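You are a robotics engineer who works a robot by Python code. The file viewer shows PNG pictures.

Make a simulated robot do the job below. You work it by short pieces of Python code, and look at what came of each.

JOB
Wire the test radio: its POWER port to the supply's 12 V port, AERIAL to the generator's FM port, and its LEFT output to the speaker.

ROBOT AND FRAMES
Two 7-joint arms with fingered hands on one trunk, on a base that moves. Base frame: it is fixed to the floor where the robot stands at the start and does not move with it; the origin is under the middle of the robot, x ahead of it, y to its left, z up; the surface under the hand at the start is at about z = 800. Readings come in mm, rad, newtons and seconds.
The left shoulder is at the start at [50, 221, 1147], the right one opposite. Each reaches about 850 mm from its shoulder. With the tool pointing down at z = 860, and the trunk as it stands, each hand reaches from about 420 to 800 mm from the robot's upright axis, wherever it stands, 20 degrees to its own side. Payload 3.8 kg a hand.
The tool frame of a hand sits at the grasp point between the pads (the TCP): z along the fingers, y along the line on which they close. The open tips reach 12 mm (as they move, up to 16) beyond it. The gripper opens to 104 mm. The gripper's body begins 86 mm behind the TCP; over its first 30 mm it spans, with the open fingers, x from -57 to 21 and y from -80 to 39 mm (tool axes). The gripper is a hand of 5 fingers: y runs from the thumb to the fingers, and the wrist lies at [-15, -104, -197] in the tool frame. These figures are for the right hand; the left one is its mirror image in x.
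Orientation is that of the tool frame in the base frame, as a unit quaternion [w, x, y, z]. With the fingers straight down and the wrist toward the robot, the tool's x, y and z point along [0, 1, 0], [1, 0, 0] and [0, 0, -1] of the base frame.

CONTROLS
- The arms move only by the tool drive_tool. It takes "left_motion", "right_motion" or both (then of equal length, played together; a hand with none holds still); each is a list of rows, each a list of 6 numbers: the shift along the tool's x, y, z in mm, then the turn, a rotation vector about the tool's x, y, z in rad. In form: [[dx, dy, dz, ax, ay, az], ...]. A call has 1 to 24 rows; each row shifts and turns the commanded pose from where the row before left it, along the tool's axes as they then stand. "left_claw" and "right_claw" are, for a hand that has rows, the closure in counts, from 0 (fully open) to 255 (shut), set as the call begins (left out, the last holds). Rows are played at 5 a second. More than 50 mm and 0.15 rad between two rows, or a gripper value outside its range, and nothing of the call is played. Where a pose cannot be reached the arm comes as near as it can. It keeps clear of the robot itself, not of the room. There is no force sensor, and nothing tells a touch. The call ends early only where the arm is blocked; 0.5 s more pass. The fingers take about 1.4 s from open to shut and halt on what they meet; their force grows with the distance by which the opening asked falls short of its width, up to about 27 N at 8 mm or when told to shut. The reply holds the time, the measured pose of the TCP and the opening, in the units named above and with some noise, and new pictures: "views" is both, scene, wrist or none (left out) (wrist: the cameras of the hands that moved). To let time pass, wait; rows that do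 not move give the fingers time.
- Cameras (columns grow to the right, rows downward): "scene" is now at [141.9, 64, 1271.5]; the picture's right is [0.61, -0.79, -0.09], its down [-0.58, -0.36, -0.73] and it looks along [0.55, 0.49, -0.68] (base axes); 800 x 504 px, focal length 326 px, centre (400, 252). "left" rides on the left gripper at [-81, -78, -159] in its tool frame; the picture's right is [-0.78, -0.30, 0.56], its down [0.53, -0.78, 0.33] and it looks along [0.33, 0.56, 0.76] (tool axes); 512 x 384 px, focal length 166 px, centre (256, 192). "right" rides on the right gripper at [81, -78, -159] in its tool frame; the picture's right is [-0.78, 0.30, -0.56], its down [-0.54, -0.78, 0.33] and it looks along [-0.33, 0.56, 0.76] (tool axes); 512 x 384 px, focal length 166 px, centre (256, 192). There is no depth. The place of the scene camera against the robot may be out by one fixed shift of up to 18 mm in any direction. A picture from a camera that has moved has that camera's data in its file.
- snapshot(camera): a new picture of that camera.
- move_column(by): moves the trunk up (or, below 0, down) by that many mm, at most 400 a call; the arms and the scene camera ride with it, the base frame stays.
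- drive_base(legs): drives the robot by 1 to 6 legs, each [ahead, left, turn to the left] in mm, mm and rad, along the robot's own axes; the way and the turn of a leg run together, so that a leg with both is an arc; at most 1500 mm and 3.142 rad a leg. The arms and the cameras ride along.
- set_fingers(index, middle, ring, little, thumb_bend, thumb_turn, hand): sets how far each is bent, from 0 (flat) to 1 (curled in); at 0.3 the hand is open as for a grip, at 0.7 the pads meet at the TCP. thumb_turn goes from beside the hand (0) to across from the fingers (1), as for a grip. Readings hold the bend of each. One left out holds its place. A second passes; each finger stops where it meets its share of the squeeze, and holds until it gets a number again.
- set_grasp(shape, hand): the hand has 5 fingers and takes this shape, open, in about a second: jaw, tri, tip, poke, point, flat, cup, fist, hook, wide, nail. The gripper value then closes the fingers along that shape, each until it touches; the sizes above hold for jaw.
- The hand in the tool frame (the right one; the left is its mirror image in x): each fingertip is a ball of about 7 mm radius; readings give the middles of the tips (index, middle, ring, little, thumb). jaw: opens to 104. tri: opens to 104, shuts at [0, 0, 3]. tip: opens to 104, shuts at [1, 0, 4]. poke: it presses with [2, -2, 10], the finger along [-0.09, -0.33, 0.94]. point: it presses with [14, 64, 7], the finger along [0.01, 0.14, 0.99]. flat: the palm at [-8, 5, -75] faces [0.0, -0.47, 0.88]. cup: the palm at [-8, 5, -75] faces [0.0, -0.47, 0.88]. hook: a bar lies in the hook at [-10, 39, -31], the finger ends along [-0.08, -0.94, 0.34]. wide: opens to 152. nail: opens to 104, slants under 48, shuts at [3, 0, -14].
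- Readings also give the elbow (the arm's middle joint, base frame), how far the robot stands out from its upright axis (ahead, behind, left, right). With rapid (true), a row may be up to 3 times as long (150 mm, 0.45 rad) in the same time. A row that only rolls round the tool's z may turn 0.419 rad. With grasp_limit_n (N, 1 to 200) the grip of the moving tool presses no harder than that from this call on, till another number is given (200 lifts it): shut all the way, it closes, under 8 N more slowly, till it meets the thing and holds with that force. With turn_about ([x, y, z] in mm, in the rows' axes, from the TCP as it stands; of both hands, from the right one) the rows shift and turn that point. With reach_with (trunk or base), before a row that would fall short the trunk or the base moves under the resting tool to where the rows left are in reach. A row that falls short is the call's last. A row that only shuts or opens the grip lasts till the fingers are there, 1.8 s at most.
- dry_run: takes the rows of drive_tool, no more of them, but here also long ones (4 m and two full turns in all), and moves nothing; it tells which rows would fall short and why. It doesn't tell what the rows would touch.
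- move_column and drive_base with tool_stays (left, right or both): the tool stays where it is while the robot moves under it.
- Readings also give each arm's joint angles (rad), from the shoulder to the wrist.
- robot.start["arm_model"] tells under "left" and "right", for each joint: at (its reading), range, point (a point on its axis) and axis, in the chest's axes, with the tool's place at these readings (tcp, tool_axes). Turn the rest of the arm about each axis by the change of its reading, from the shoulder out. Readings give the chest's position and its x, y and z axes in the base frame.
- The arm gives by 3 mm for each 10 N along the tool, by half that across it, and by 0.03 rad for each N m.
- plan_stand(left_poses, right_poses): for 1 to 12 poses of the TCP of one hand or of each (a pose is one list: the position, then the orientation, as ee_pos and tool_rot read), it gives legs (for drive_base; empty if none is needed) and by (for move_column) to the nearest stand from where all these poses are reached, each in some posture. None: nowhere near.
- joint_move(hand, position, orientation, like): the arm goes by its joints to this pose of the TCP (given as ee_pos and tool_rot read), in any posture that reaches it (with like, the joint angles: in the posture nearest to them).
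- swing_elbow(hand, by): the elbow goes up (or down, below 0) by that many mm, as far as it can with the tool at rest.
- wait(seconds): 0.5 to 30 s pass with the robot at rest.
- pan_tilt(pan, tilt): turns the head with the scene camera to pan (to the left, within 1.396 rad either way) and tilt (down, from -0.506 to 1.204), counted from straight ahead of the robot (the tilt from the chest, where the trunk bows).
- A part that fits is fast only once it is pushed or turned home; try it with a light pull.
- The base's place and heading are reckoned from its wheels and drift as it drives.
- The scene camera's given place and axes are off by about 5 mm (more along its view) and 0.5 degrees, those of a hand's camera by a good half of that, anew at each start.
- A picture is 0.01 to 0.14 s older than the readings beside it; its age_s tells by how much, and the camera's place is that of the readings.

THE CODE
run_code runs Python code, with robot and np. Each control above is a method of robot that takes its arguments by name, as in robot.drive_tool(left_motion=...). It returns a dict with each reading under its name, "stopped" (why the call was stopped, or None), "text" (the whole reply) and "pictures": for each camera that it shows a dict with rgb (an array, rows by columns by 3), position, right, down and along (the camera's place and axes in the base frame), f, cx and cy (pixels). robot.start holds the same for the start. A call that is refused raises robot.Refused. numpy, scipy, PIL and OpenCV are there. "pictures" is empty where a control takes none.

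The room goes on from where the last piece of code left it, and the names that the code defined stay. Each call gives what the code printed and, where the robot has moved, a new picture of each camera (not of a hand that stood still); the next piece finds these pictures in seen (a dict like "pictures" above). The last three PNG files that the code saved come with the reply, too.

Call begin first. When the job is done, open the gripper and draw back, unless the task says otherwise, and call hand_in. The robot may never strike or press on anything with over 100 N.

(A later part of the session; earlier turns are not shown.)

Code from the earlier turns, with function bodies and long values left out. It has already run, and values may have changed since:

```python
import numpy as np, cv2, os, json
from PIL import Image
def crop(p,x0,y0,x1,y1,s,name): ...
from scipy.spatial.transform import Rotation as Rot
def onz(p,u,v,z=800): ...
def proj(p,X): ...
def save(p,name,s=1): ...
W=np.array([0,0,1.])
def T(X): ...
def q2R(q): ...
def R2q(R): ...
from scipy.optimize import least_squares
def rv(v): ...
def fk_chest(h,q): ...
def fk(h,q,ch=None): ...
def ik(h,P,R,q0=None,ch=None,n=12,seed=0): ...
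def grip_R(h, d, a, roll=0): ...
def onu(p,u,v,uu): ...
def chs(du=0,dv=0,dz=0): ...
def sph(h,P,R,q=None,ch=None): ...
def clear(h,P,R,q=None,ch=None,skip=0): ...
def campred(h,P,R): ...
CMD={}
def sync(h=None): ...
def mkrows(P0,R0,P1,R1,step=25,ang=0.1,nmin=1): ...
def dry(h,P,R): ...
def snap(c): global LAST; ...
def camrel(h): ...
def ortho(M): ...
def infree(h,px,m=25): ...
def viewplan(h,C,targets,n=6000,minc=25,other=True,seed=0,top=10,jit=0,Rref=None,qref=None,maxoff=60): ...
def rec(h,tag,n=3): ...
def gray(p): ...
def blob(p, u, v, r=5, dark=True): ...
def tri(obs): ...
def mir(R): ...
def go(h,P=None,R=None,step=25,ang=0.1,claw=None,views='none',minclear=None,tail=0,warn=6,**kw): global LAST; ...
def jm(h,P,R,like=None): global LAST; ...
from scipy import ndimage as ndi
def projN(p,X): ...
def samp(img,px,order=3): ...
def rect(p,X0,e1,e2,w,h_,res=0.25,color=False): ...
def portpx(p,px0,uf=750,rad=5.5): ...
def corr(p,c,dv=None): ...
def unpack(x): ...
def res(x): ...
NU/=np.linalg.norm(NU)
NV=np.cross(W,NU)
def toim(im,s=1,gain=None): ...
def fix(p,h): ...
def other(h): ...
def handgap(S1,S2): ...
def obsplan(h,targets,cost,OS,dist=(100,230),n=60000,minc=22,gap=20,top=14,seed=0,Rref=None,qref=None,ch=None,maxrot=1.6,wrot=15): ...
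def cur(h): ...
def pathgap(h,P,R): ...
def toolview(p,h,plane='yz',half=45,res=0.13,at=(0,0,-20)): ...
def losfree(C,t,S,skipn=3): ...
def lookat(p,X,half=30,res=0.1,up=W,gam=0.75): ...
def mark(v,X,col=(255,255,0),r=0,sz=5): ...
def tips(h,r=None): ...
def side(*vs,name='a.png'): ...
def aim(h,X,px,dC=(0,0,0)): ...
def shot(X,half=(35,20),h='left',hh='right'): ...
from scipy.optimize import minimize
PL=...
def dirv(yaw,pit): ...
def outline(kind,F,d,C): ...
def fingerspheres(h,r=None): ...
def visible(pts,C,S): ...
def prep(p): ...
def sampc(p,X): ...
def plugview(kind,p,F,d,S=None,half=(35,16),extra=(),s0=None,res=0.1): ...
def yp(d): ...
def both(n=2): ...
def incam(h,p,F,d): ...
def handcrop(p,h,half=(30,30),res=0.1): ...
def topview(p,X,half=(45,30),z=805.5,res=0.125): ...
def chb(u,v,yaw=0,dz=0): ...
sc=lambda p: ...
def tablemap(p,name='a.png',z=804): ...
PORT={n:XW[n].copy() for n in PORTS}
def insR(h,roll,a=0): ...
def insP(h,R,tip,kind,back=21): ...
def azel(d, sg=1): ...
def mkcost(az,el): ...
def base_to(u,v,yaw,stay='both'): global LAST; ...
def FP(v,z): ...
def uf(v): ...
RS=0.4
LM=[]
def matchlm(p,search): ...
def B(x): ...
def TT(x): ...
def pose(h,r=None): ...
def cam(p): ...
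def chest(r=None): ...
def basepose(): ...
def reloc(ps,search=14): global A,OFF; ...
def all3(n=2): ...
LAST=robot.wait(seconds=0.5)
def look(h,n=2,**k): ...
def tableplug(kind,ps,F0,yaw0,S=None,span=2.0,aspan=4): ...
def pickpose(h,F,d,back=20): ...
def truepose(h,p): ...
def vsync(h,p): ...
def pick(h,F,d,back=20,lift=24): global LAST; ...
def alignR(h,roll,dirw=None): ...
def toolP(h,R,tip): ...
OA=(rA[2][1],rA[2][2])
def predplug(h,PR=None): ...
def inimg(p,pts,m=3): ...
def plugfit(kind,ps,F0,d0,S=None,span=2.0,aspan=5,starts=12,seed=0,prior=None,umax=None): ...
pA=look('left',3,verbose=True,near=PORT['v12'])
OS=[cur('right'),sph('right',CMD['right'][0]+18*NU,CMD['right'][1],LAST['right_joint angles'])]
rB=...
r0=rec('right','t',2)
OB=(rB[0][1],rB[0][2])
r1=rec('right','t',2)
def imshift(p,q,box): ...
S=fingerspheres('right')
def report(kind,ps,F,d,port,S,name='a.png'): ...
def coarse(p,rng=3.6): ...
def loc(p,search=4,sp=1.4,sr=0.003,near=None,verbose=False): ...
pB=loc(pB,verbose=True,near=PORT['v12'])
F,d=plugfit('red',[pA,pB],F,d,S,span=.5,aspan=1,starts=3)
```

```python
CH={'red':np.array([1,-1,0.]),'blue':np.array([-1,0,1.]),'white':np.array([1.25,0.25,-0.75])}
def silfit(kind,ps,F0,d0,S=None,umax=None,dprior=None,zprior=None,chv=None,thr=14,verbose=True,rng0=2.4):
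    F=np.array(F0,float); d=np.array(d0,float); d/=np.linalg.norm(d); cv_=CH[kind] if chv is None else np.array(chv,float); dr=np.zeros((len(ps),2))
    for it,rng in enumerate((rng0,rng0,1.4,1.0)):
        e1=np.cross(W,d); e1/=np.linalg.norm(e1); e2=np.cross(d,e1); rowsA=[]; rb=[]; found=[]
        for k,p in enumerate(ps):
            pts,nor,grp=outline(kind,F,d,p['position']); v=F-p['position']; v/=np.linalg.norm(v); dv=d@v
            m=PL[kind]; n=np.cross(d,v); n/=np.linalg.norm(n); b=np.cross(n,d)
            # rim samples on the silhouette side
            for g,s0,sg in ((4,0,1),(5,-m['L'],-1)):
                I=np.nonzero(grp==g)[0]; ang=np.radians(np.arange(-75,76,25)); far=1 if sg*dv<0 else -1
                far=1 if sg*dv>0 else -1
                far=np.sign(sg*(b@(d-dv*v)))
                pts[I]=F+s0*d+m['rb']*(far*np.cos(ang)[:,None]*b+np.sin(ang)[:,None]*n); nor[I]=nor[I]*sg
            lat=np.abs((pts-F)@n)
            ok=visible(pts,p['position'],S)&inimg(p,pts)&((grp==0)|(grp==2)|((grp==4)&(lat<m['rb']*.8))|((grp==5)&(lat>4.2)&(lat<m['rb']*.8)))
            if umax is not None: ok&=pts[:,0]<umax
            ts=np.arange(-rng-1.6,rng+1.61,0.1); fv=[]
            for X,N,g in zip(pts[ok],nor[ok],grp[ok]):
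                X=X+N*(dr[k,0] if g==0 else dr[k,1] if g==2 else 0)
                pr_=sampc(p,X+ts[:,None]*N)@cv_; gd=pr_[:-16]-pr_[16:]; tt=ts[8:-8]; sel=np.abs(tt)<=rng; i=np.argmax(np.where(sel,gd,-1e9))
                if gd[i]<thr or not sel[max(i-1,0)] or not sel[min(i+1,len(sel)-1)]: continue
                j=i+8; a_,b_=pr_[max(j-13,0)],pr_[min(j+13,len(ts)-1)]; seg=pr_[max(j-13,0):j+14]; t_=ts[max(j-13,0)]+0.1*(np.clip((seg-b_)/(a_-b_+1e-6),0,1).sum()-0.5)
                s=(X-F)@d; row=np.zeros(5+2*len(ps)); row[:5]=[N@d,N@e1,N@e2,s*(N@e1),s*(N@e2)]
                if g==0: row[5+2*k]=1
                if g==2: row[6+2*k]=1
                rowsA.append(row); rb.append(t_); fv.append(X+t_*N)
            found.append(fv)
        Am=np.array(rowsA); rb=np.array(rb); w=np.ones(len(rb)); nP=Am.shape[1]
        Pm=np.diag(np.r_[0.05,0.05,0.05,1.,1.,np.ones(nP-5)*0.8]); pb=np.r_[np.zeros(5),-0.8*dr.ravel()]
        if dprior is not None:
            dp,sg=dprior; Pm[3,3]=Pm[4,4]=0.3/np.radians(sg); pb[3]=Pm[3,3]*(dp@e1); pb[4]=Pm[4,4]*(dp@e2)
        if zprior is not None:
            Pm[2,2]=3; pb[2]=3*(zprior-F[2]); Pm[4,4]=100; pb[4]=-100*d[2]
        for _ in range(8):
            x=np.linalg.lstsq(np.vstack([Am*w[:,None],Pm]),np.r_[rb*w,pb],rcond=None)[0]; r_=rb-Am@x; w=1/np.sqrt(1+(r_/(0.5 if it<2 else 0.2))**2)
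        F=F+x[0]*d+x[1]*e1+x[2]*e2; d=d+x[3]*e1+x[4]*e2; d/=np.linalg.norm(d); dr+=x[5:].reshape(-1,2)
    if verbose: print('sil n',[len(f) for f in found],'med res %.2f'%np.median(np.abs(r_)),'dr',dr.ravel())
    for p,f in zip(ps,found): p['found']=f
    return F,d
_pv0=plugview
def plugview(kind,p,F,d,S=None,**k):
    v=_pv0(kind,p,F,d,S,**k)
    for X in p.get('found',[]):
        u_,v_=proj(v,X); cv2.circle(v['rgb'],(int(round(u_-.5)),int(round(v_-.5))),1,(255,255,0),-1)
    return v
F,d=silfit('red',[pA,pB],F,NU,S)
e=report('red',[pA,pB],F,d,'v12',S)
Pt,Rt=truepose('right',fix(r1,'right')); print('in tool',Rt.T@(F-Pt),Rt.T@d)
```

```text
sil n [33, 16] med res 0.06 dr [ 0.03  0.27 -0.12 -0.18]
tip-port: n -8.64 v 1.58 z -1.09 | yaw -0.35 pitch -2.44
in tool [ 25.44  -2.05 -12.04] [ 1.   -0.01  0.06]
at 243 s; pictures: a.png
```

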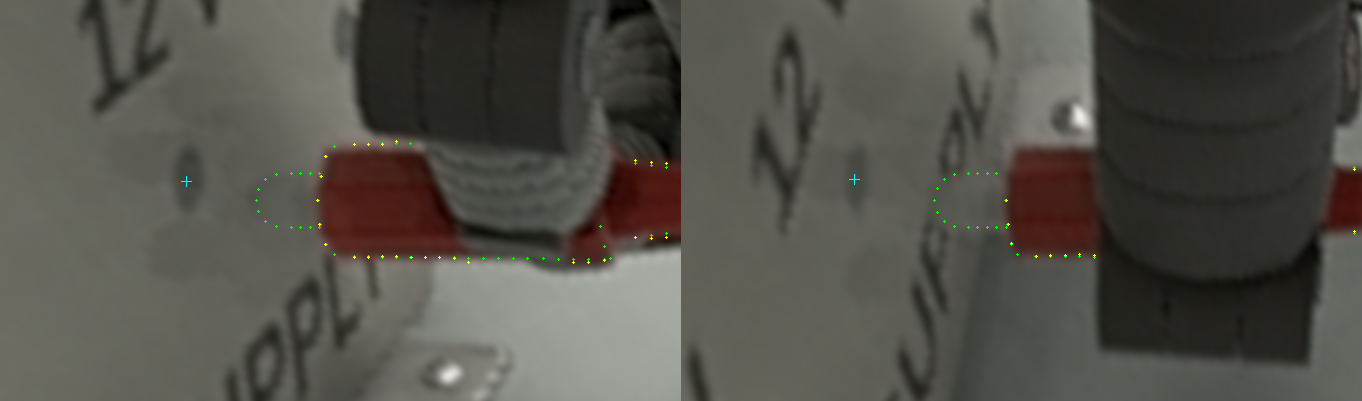

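```python
def shrink(S,k=2.5): return S[0],S[1]-k
def correct(h,kind,F,d,port,standoff,rot=True,step=3):
    tip=F+PL[kind]['pin']*d; P,R=CMD[h]; Q=rv(np.cross(d,NU)) if rot else np.eye(3)
    tgt=PORT[port]-standoff*NU; Pn=tgt+Q@(P-tip); e=go(h,Pn,Q@R,step=step,ang=0.02,tail=1)
    dn=Q@d; return tgt-PL[kind]['pin']*dn,dn
F,d=silfit('red',[pA,pB],F,d,shrink(S)); e=report('red',[pA,pB],F,d,'v12',S)
F,d=correct('right','red',F,d,'v12',3.5)
pB=look('left',3,verbose=True,near=PORT['v12']); r0=rec('right','t',2)
go('left',*OA,step=15,minclear=18)
pA=look('left',3,verbose=True,near=PORT['v12']); r1=rec('right','t',2); print('own cam shift px',imshift(r0,r1,(200,20,330,140)))
S=shrink(fingerspheres('right'))
F,d=silfit('red',[pA,pB],F,d,S); e=report('red',[pA,pB],F,d,'v12',S)
```

```text
sil n [33, 20] med res 0.07 dr [ 0.04  0.27 -0.14 -0.18]
tip-port: n -8.67 v 1.64 z -1.04 | yaw -0.26 pitch -2.37
loc n=6 d [-1.31 -0.76 -1.16] [ 0.09  0.04 -0.02] res px 0.18
loc n=6 d [-0.65 -0.59 -0.72] [ 0.1   0.01 -0.05] res px 0.19
own cam shift px [0.01 0.19]
sil n [32, 20] med res 0.09 dr [-0.07  0.2  -0.22 -0.26]
tip-port: n -3.50 v 0.79 z 1.77 | yaw 0.56 pitch 0.29
at 246 s; pictures: scene, right, left, a.png
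```

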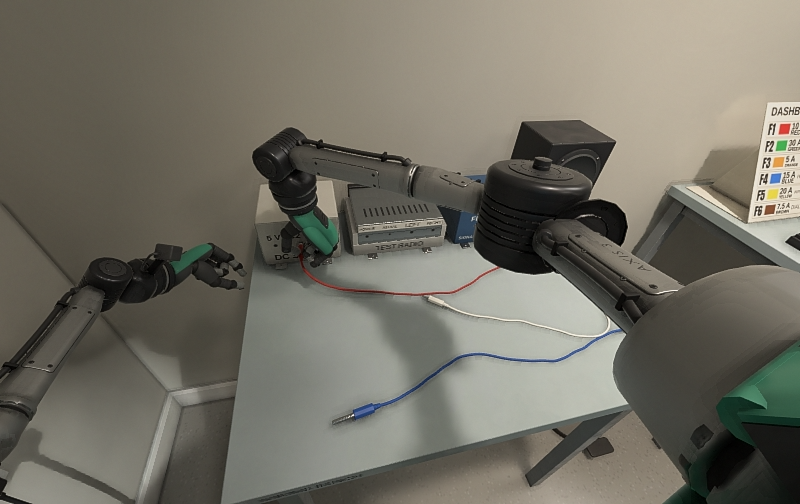

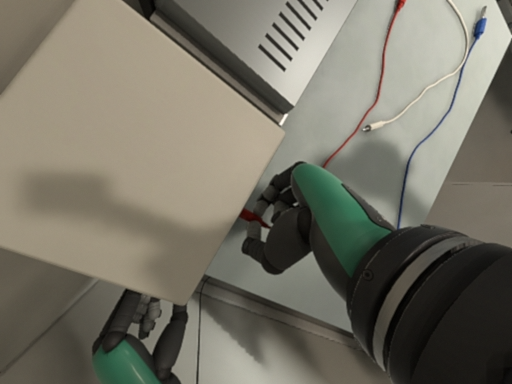

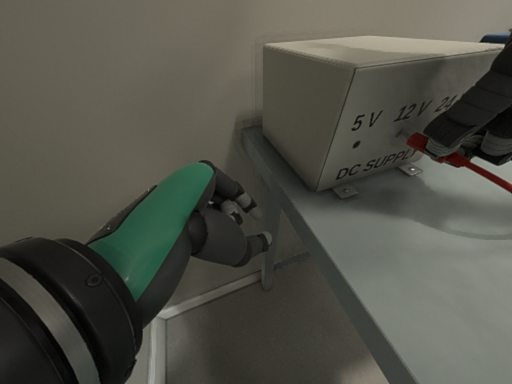

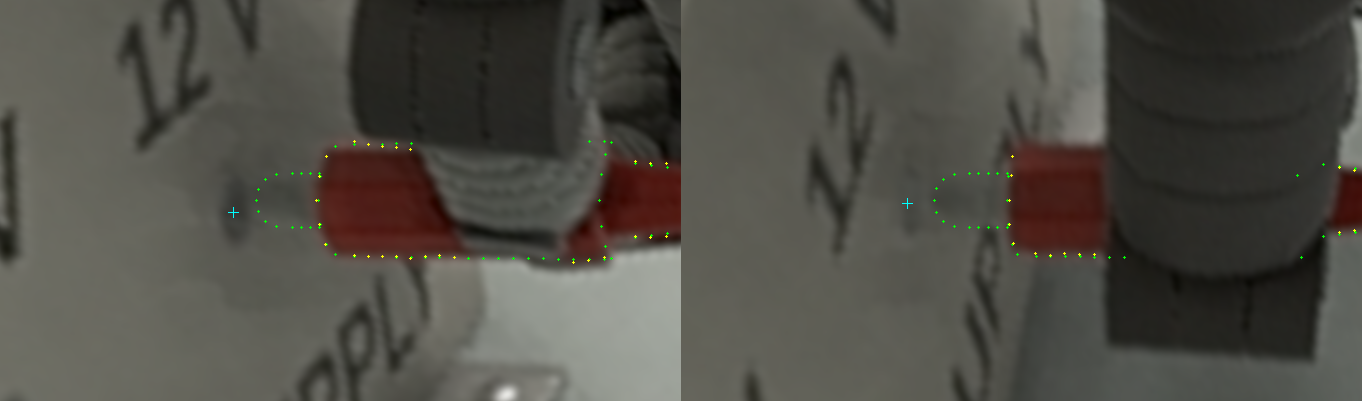

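```python
def single(kind,p,F,d,S,port,vfix=None,umax=None,**k):
    # one view: keep the sideways coordinate as predicted
    F1,d1=silfit(kind,[p],F,d,S,umax=umax,dprior=(d,1.5),verbose=False,**k)
    r_=F1-p['position']; r_/=np.linalg.norm(r_); v0=(F@NV) if vfix is None else vfix
    return F1+r_*(v0-F1@NV)/(r_@NV),d1
def err(kind,F,d,port):
    e=F+PL[kind]['pin']*d-PORT[port]; return np.array([e@NU,e@NV,e[2]])
REF=r1
def nudge(h,dn,dv,dz,step=1.5,tail=1): 
    D=dn*NU+dv*NV+dz*W; e=go(h,CMD[h][0]+D,step=step,tail=tail); return D,e[0]
vs=[]
for k in range(2):
    e=err('red',F,d,'v12'); D,ee=nudge('right',1.0,-e[1],-e[2]); F=F+D
    pA=look('left',2,near=PORT['v12']); r2=rec('right','t',2); S=shrink(fingerspheres('right'))
    F,d=single('red',pA,F,d,S,'v12'); print(D,err('red',F,d,'v12'),yp(d),'own',imshift(REF,r2,(200,20,330,140)),imshift(REF,r2,(140,250,225,320)))
    vs.append(plugview('red',pA,F,d,S,extra=[PORT['v12']],s0=0,half=(34,20)))
side(*vs)
```

```text
[ 0.99 -0.8  -1.77] [-3.05  0.03 -0.64] [0.08 0.14] own [ 1.26 -0.3 ] [-0.08  2.63]
[ 1.   -0.05  0.64] [-2.5  -0.    0.16] [0.05 0.2 ] own [1.01 0.59] [0.42 2.4 ]
at 247 s; pictures: scene, a.png
```

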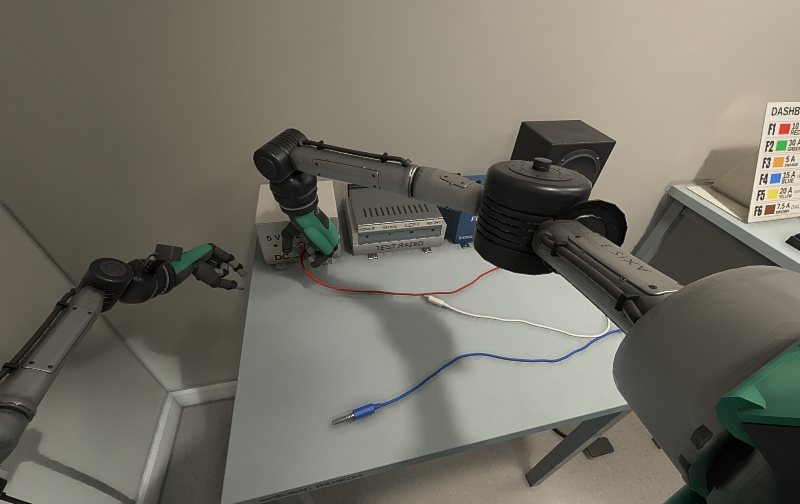

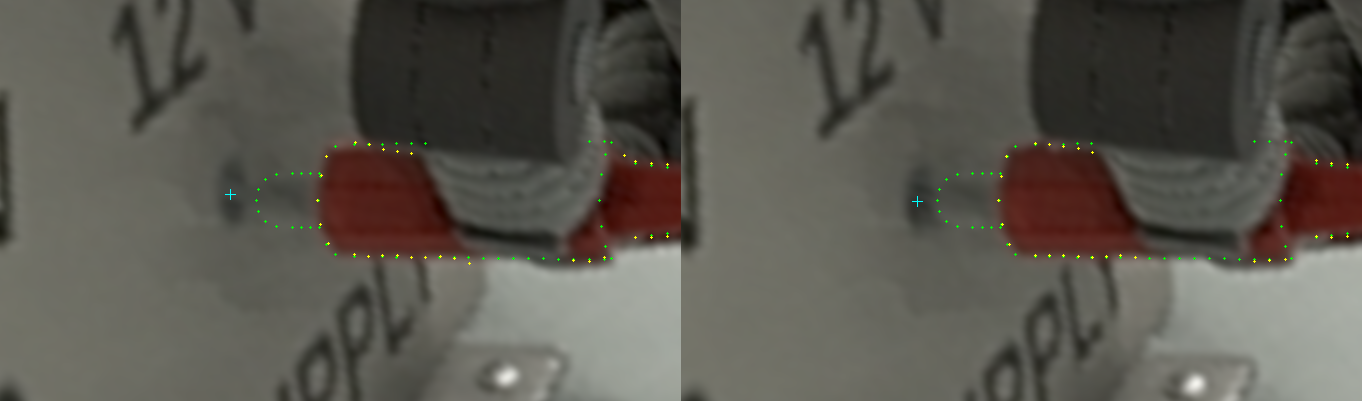

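```python
def grid(vs,nc=2,name='a.png'):
    ims=[v['rgb'] for v in vs]; H=max(i.shape[0] for i in ims); Wd=max(i.shape[1] for i in ims)
    ims=[np.pad(i,((0,H-i.shape[0]),(0,Wd-i.shape[1]),(0,0))) for i in ims]
    while len(ims)%nc: ims.append(np.zeros_like(ims[0]))
    Image.fromarray(np.vstack([np.hstack(ims[i:i+nc]) for i in range(0,len(ims),nc)])).save(name)
def portview(p,port,kind=None,F=None,d=None,S=None,half=(34,17),txt=None):
    X=PORT[port]; up=np.cross(NU,X-p['position']); up/=np.linalg.norm(up)
    if up[2]<0: up=-up
    v=lookat(p,X-14*NU,half,up=up); mark(v,X,(0,255,255))
    if kind:
        pts,nor,grp=outline(kind,F,d,p['position']); ok=visible(pts,p['position'],S)
        for Q,col in [(q,(0,255,0)) for q in pts[ok]]+[(q,(255,255,0)) for q in p.get('found',[])]:
            u_,v_=proj(v,Q); cv2.circle(v['rgb'],(int(round(u_-.5)),int(round(v_-.5))),1,col,-1)
    if txt: cv2.putText(v['rgb'],txt,(5,20),0,0.6,(255,255,0),1)
    return v
def push(h,kind,port,F,d,steps,lagmax=2.2,**k):
    vs=[]; lag=0; e0=pose(h)[0]-CMD[h][0]; oh=other(h)
    for dn in steps:
        n0=err(kind,F,d,port)[0]; D,ee=nudge(h,dn,0,0,step=2)
        p=look(oh,2,near=PORT[port]); S=shrink(fingerspheres(h))
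        F,d=single(kind,p,F+D*0.6,d,S,port,umax=PORT[port][0]+0.5,**k); e=err(kind,F,d,port); lag+=dn-(e[0]-n0)
        print('step',dn,'tip',e,yp(d),'lag %.1f'%lag,'read',ee-e0,LAST[h+'_opening'],np.array(LAST[h+'_fingertips'])[[0,4]].ravel())
        vs.append(portview(p,port,kind,F,d,S,txt='%.1f'%e[0]))
        if lag>lagmax: break
    grid(vs[-6:]); return F,d
F,d=push('right','red','v12',F,d,[2,2,2,2,2,2])
```

```text
step 2 tip [-0.02 -0.04 -0.2 ] [-0.2   0.75] lag -0.5 read [ 0.19 -1.43  1.  ] 5.3 [  4.5   8.  -14.7   1.8 -11.5 -15.1]
step 2 tip [ 1.13  0.01 -0.13] [0.13 0.  ] lag 0.4 read [0.45 0.85 1.5 ] 5.3 [  4.5   8.  -14.7   1.8 -11.5 -15.1]
step 2 tip [1.75 0.06 0.12] [ 0.45 -0.71] lag 1.8 read [-1.62 -1.19  0.3 ] 5.3 [  4.5   8.  -14.7   1.8 -11.5 -15.1]
step 2 tip [ 2.82  0.   -0.26] [0.08 0.1 ] lag 2.7 read [-1.26 -1.05 -1.6 ] 5.5 [  4.5   8.  -14.7   1.2 -12.6 -15.7]
at 250 s; pictures: scene, right, a.png
```

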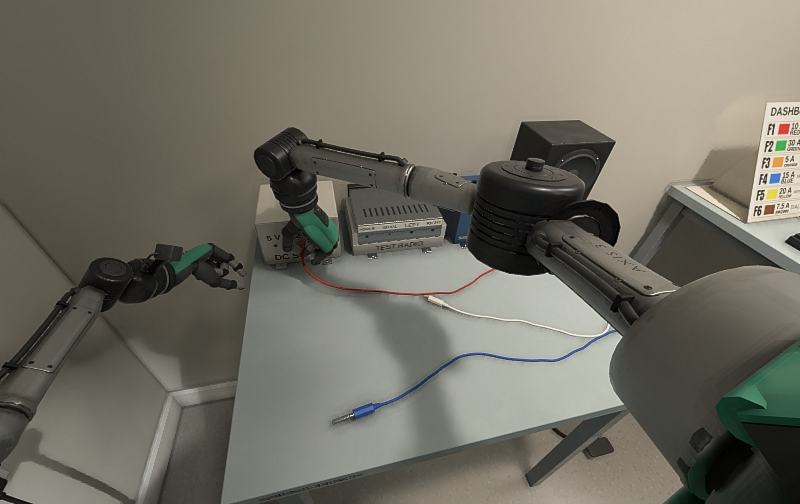

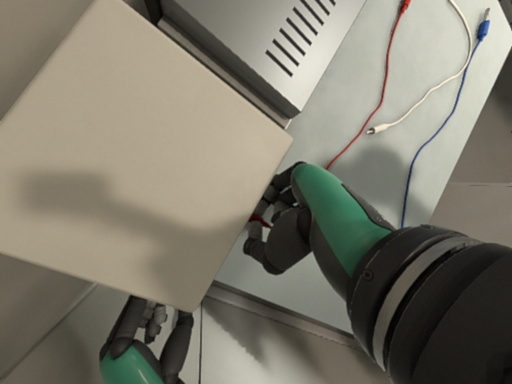

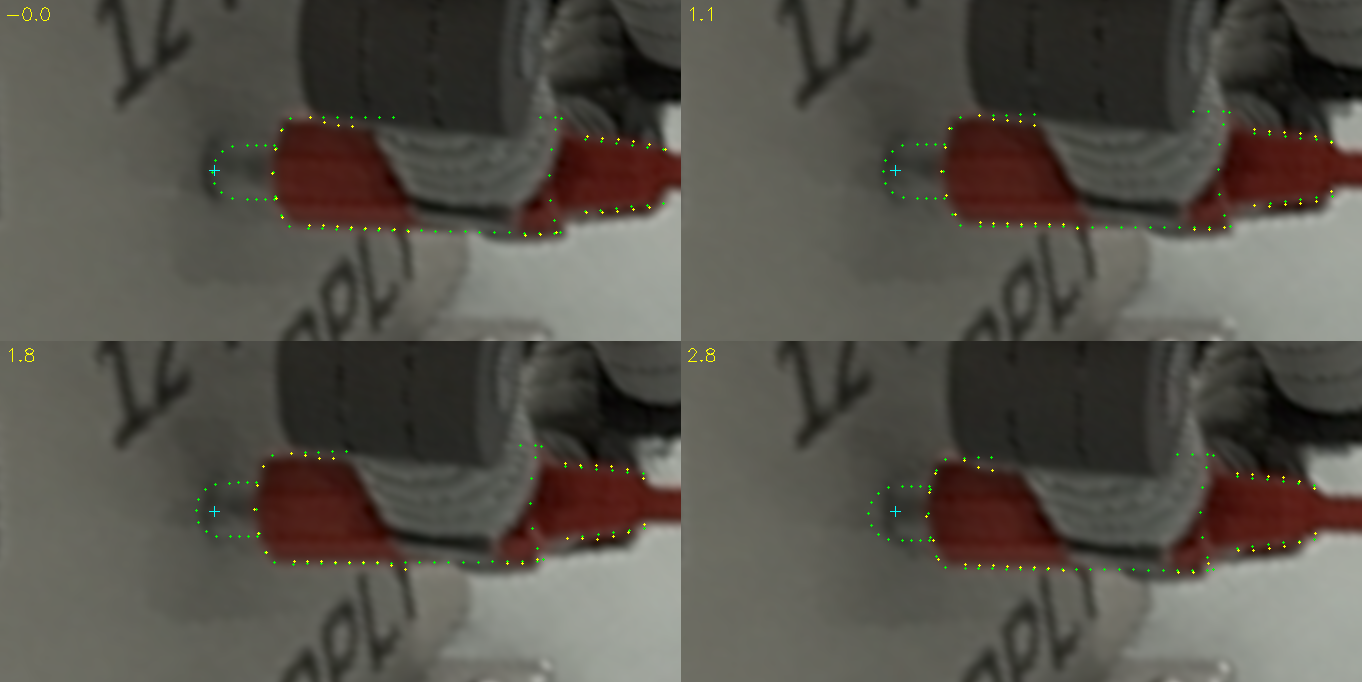

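```python
F,d=push('right','red','v12',F,d,[1.5,1.5,1.5,1.5,1.5,1.5],lagmax=3)
```

```text
step 1.5 tip [ 3.31  0.03 -0.21] [ 0.29 -0.38] lag 1.0 read [-1.11  0.39  1.6 ] 5.5 [  4.5   8.  -14.7   1.2 -12.6 -15.7]
step 1.5 tip [ 3.44  0.04 -0.35] [ 0.32 -0.44] lag 2.4 read [-1.46  0.98  2.  ] 5.4 [  4.5   8.  -14.7   1.2 -12.6 -15.7]
step 1.5 tip [ 3.69  0.06 -0.49] [ 0.44 -0.69] lag 3.6 read [-2.48 -0.33  0.7 ] 5.0 [  4.5   8.  -14.7   1.2 -12.6 -15.7]
at 252 s; pictures: scene, a.png
```

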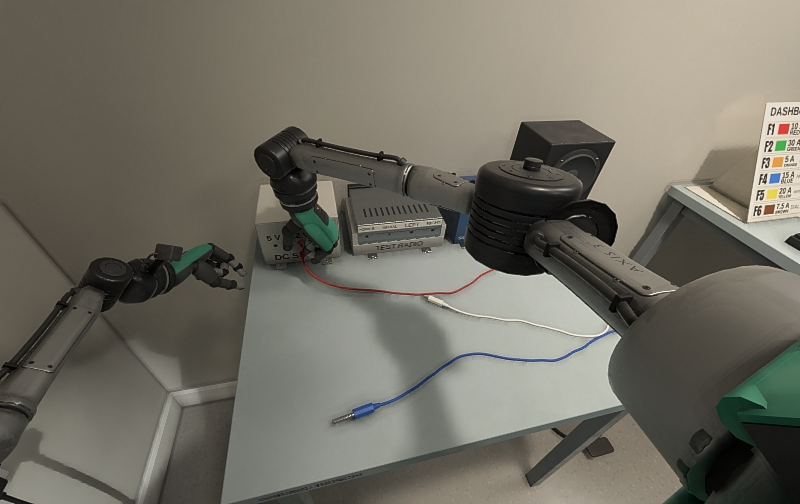

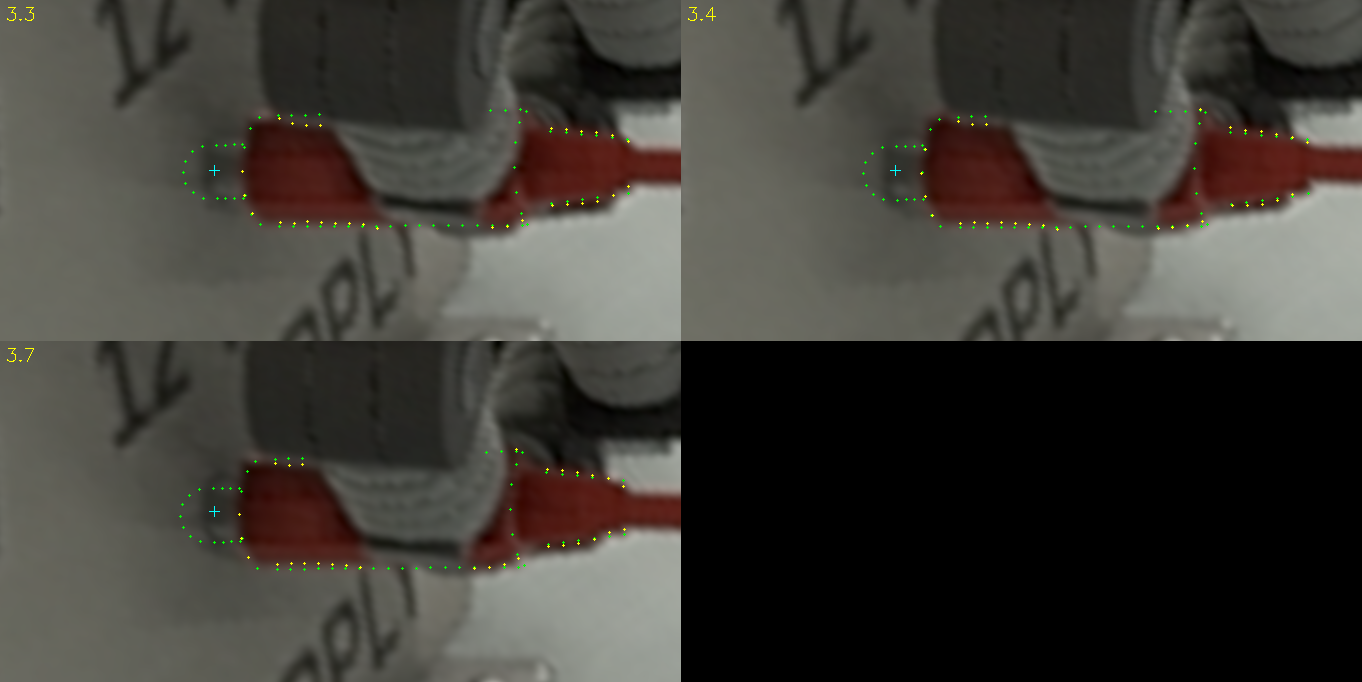

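```python
pl=look('left',2); pr=fix(rec('right','t',2),'right'); ps=look('scene',2)
crop(pr,170,100,370,300,4,'a.png'); crop(pl,352,20,512,200,5,'b.png'); crop(ps,250,160,370,290,7,'c.png')
print(pose('right')[0]-CMD['right'][0],np.degrees(Rot.from_matrix(pose('right')[1]@CMD['right'][1].T).as_rotvec()),truepose('right',pr)[0]-CMD['right'][0])
print(LAST['text'])
```

```text
[-1.43 -1.6  -2.78] [0.22 0.53 0.3 ] [-3.21 -2.13 -2.17]
clock: 251.7
left_ee_pos: [445.3, 854.0, 767.2]
left_tool_rot: [0.296, 0.551, 0.771, -0.119]
left_opening: 13.3
left_shape: tip
left_bend: [0.63, 0.93, 0.95, 0.96, 0.65, 1.0]
left_fingertips: [[-0.2, 14.8, 3.6], [9.1, -3.7, -47.0], [24.9, -6.8, -56.3], [35.4, -7.7, -61.4], [0.6, -16.1, 2.3]]
left_joint angles: [0.986, 0.044, -0.407, 0.635, 1.178, -0.761, -0.312]
left_elbow: [-3.2, 783.5, 971.0]
right_ee_pos: [469.7, 724.2, 837.3]
right_tool_rot: [-0.261, 0.946, 0.192, -0.028]
right_opening: 5.0
right_shape: nail
right_bend: [0.75, 1.0, 1.0, 1.0, 0.5, 1.0]
right_fingertips: [[4.5, 8.0, -14.7], [-8.4, -2.2, -57.0], [-24.9, -4.1, -64.3], [-37.0, -5.2, -69.4], [1.2, -12.6, -15.7]]
right_joint angles: [1.497, 0.34, -1.454, 1.009, 1.267, -1.564, 2.498]
right_elbow: [335.7, 401.4, 1087.8]
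right joints allow a turn about the tool's z of: [0.524, -3.491]
trunk travel left (down, up): [-224.0, 232.0]
robot x, y, heading: [-102.5, 432.5, 0.639]
stands out: [740.0, 334.0, 336.0, 362.0]
chest position: [-92.8, 440.0, 1152.2]
chest axes: [[0.7927, 0.5932, -0.1405], [-0.5992, 0.8006, -0.0001], [0.1124, 0.0843, 0.9901]]
head pan, tilt: [-0.45, 0.6]
at 252 s; pictures: a.png, b.png, c.png
```

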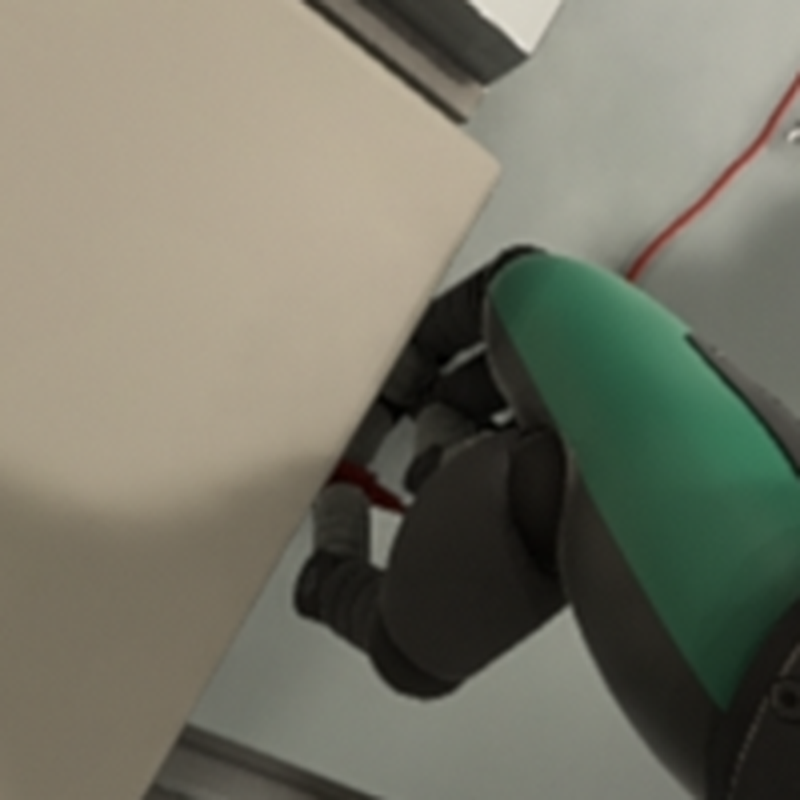

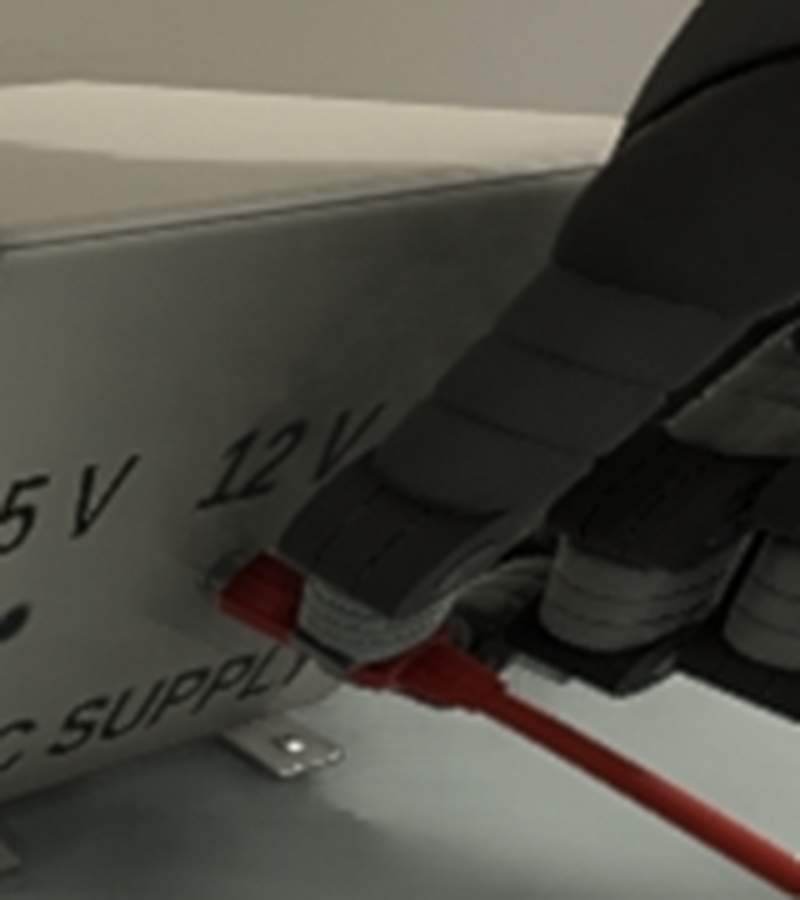

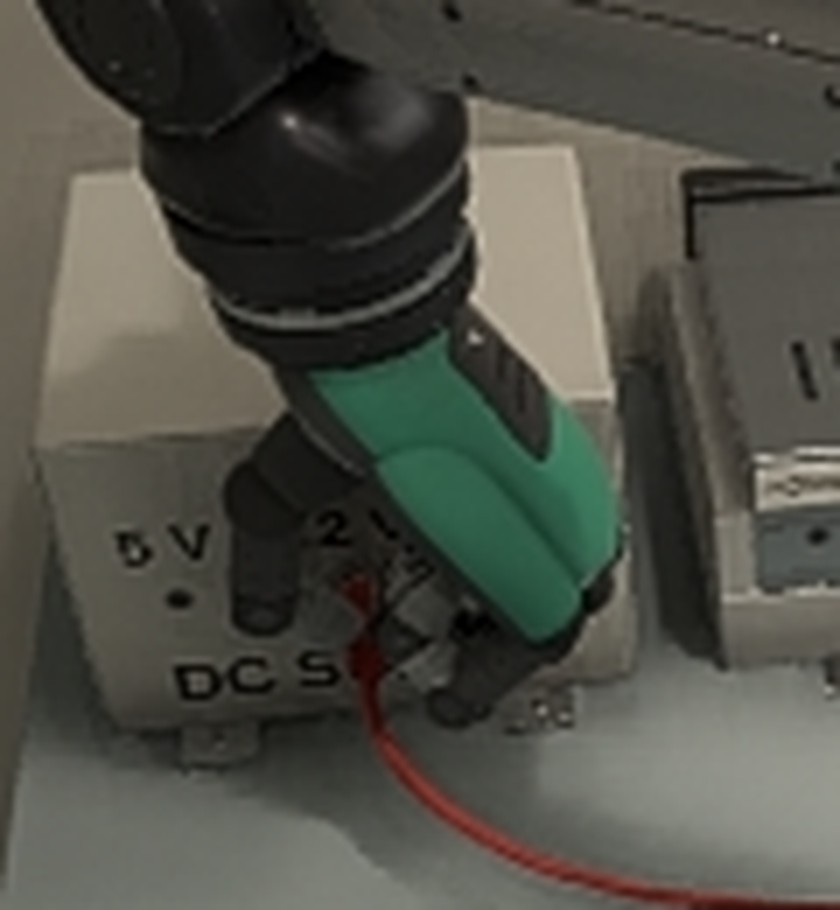

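```python
F,d=push('right','red','v12',F,d,[-1.5,-1.5],lagmax=10)
pA=look('left',3,verbose=True,near=PORT['v12']); r0=rec('right','t',2)
go('left',*OB,step=15,minclear=18)
pB=look('left',3,verbose=True,near=PORT['v12']); r1=rec('right','t',2); print('own cam shift px',imshift(r0,r1,(200,20,330,140)))
S=shrink(fingerspheres('right'))
F,d=silfit('red',[pA,pB],F,d,S,umax=756); print(err('red',F,d,'v12'),yp(d))
grid([portview(p,'v12','red',F,d,S) for p in (pA,pB)])
# own camera: top view of the supply's top
pr=fix(r1,'right'); v=topview(pr,(745,454),(90,30),z=906,res=0.15); side(v,name='b.png')
```

```text
step -1.5 tip [ 4.19 -0.02 -0.29] [-0.08 -0.74] lag -2.0 read [1.45 0.11 0.3 ] 5.0 [  4.5   8.  -14.7   1.2 -12.6 -15.7]
step -1.5 tip [ 4.21 -0.09 -0.42] [-0.49 -0.97] lag -3.5 read [2.72 0.31 0.3 ] 5.0 [  4.5   8.  -14.7   1.2 -12.6 -15.7]
loc n=4 d [-0.51 -0.36 -0.33] [ 0.07  0.01 -0.02] res px 0.17
loc n=4 d [-1.12 -0.75 -0.56] [ 0.    0.04 -0.04] res px 0.09
own cam shift px [-0.17 -0.54]
sil n [32, 16] med res 0.08 dr [-0.3   0.31  0.06 -0.22]
[ 4.85 -2.09 -1.46] [-2.48 -2.1 ]
at 255 s; pictures: scene, left, a.png, b.png
```

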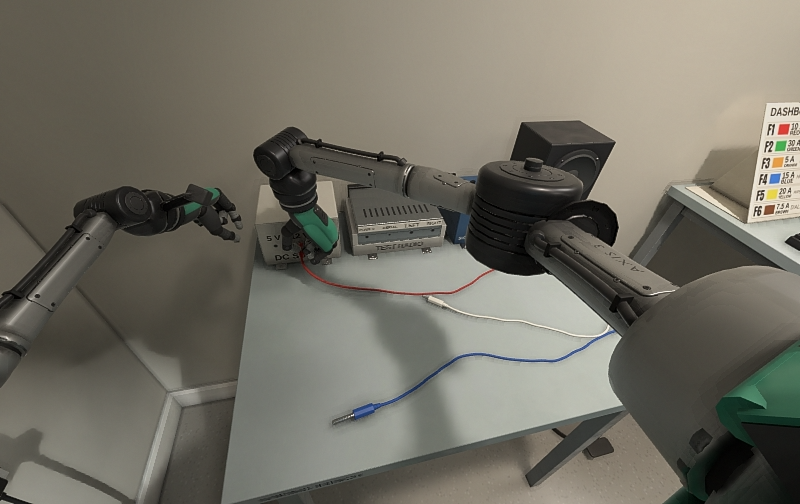

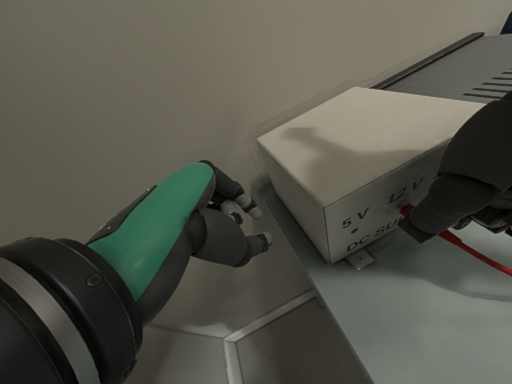

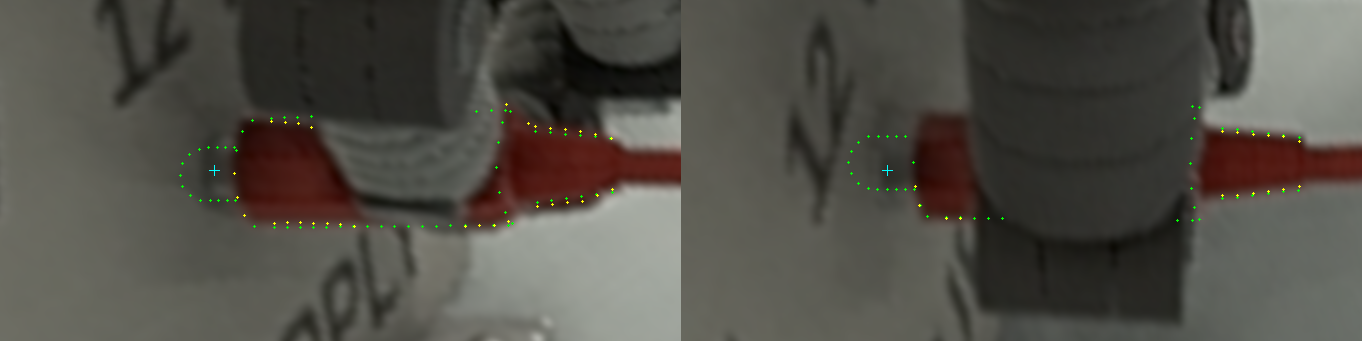

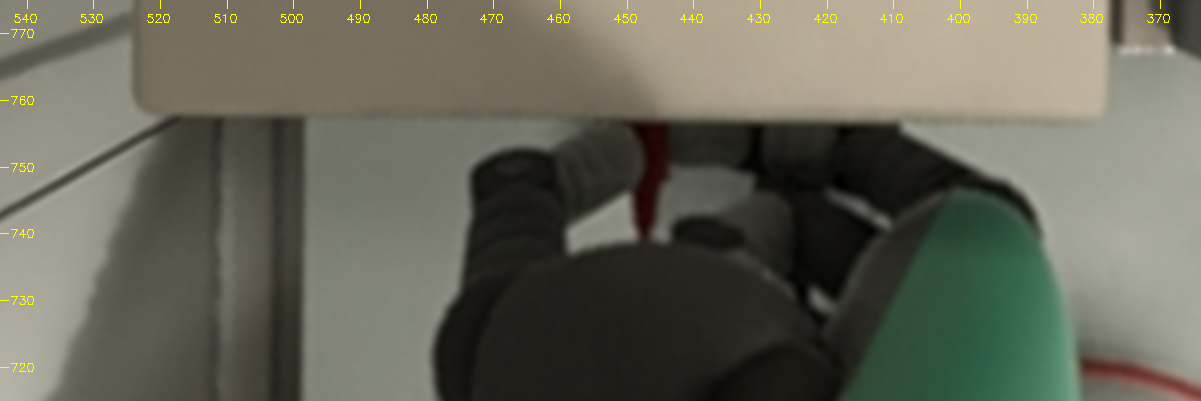

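```python
go('left',*OA,step=15,minclear=18)
go('right',claw=255,grasp_limit_n=27,tail=2)
F=PORT['v12']+(4.4-9)*NU+[0,0,-0.3]; d=NU.copy()
def pushw(h,kind,port,F,d,moves,**k):
    vs=[]; oh=other(h)
    for m in moves:
        D,ee=nudge(h,*m,step=2)
        p=look(oh,2,near=PORT[port]); S=shrink(fingerspheres(h))
        F,d=single(kind,p,F,d,S,port,vfix=PORT[port]@NV,umax=PORT[port][0]+0.5,**k); e=err(kind,F,d,port)
        print('move',m,'tip',e,yp(d),'read',ee,LAST[h+'_opening'],np.array(LAST[h+'_fingertips'])[[0,4]].ravel())
        vs.append(portview(p,port,kind,F,d,S,txt='%.1f'%e[0]))
    grid(vs[-6:]); return F,d
F,d=pushw('right','red','v12',F,d,[(0,0,0),(1.5,0,1),(0,1.5,0),(1.5,0,0),(0,-1.5,1),(1.5,0,0)])
```

```text
move (0, 0, 0) tip [ 4.42  0.03 -0.08] [-0.48 -1.38] read [ 0.77 -0.27 -2.08] 5.5 [  4.5   8.  -14.7   3.8 -11.7 -15.4]
move (1.5, 0, 1) tip [4.36 0.01 0.03] [-0.67 -1.8 ] read [ 0.08 -0.41 -2.28] 5.4 [  4.5   8.  -14.7   2.4 -10.5 -15.6]
move (0, 1.5, 0) tip [ 4.68 -0.06 -0.17] [-1.05 -1.81] read [-0.11 -0.84 -1.68] 5.5 [  4.5   8.  -14.7   3.  -11.4 -14.8]
move (1.5, 0, 0) tip [ 4.83 -0.14 -0.67] [-1.6  -1.56] read [-1.31 -0.41 -1.88] 5.5 [  4.5   8.  -14.7   2.2 -10.6 -15.2]
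move (0, -1.5, 1) tip [ 4.6  -0.16  0.31] [-1.73 -2.24] read [-1.59 -0.76 -1.68] 5.1 [  4.5   8.  -14.7   2.2 -10.6 -15.2]
move (1.5, 0, 0) tip [ 5.33 -0.11  0.21] [-1.37 -3.98] read [-0.83 -0.14 -0.98] 5.1 [  4.5   8.  -14.7   2.2 -10.6 -15.2]
at 261 s; pictures: scene, left, a.png
```

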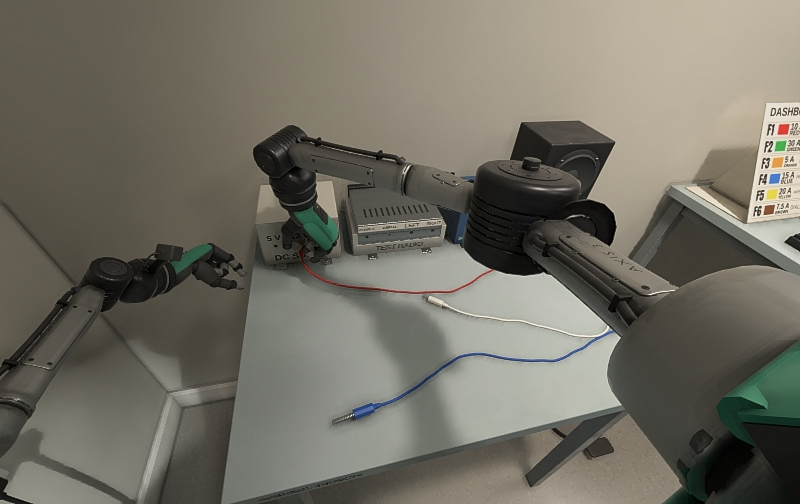

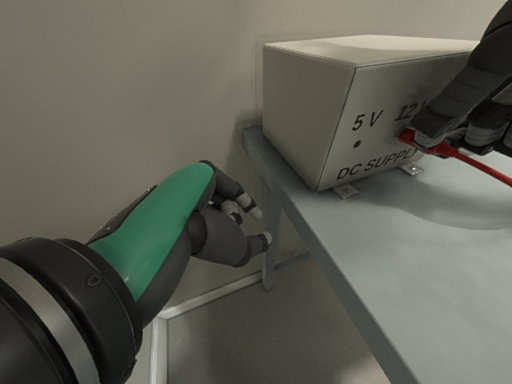

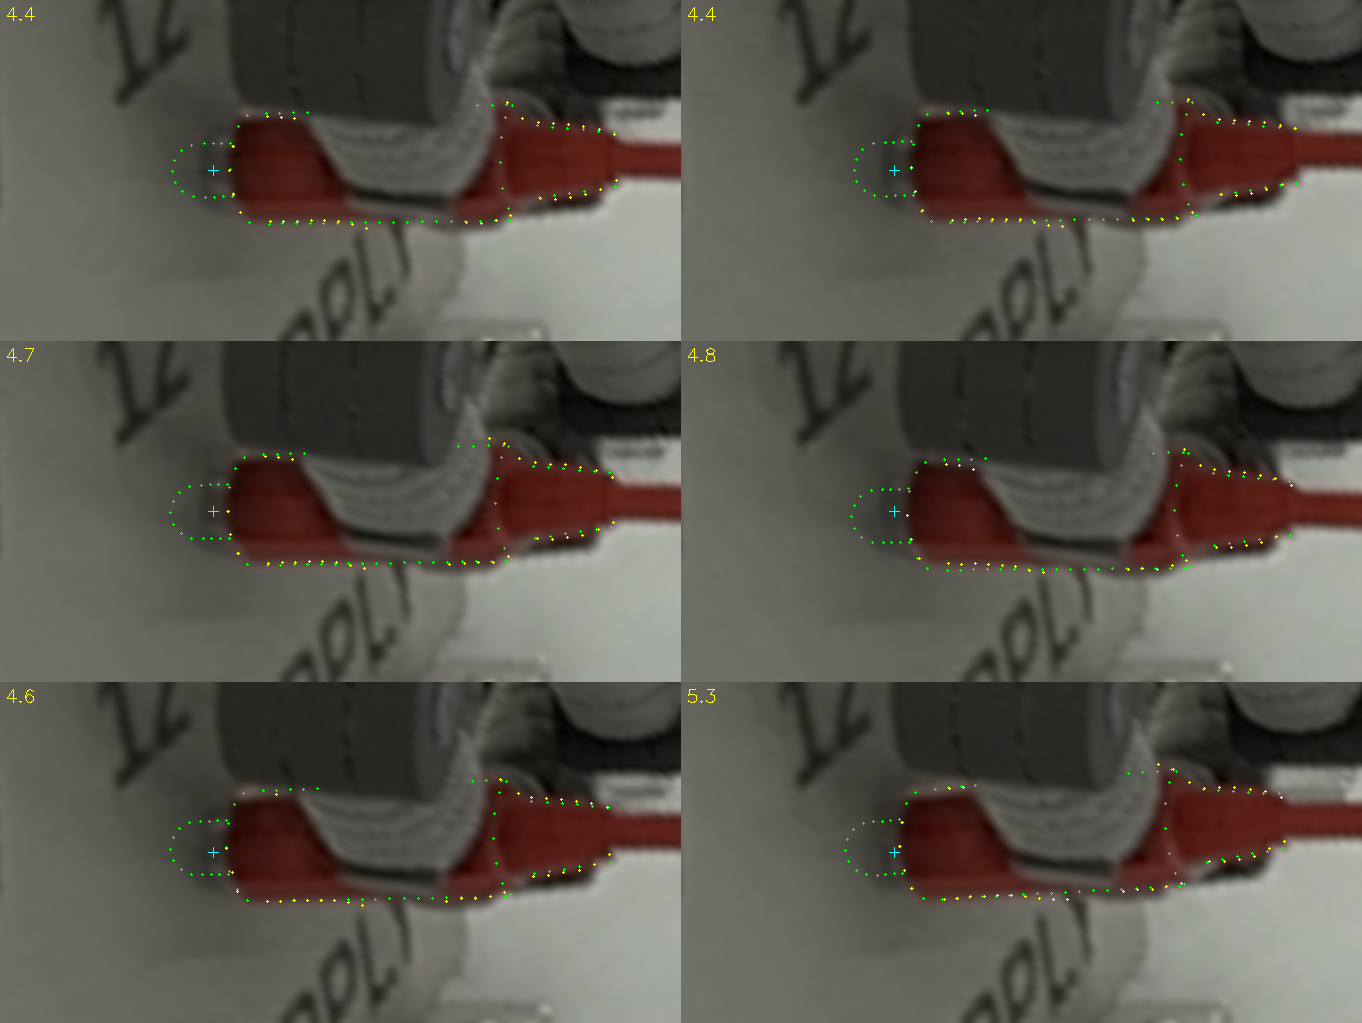

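```python
F,d=pushw('right','red','v12',F,d,[(0,0,-1.5),(1.5,0,-0.5),(1.5,0,0),(1.5,0,0),(0,0,0),(0,0,0)])
```

```text
move (0, 0, -1.5) tip [ 6.03 -0.25 -0.2 ] [-2.27 -2.64] read [ 0.6  -0.14 -2.28] 5.1 [  4.5   8.  -14.7   2.2 -10.6 -15.2]
move (1.5, 0, -0.5) tip [ 6.85 -0.36 -0.19] [-3.   -1.91] read [ 0.24  0.9  -1.88] 5.1 [  4.5   8.  -14.7   2.2 -10.6 -15.2]
move (1.5, 0, 0) tip [ 8.38 -0.47 -0.2 ] [-3.71 -2.56] read [-0.88  0.07 -2.48] 5.1 [  4.5   8.  -14.7   2.2 -10.6 -15.2]
move (1.5, 0, 0) tip [ 8.27 -0.67  0.05] [-4.96 -1.91] read [-2.2   0.23 -2.68] 5.1 [  4.5   8.  -14.7   2.2 -10.6 -15.2]
move (0, 0, 0) tip [ 8.02 -0.66  0.01] [-4.92 -2.  ] read [-2.07  0.28 -2.58] 5.0 [  4.5   8.  -14.7   2.2 -10.6 -15.2]
move (0, 0, 0) tip [ 8.6  -0.73  0.13] [-5.36 -2.25] read [-2.08  0.5  -2.48] 5.1 [  4.5   8.  -14.7   2.2 -10.6 -15.2]
at 264 s; pictures: scene, a.png
```

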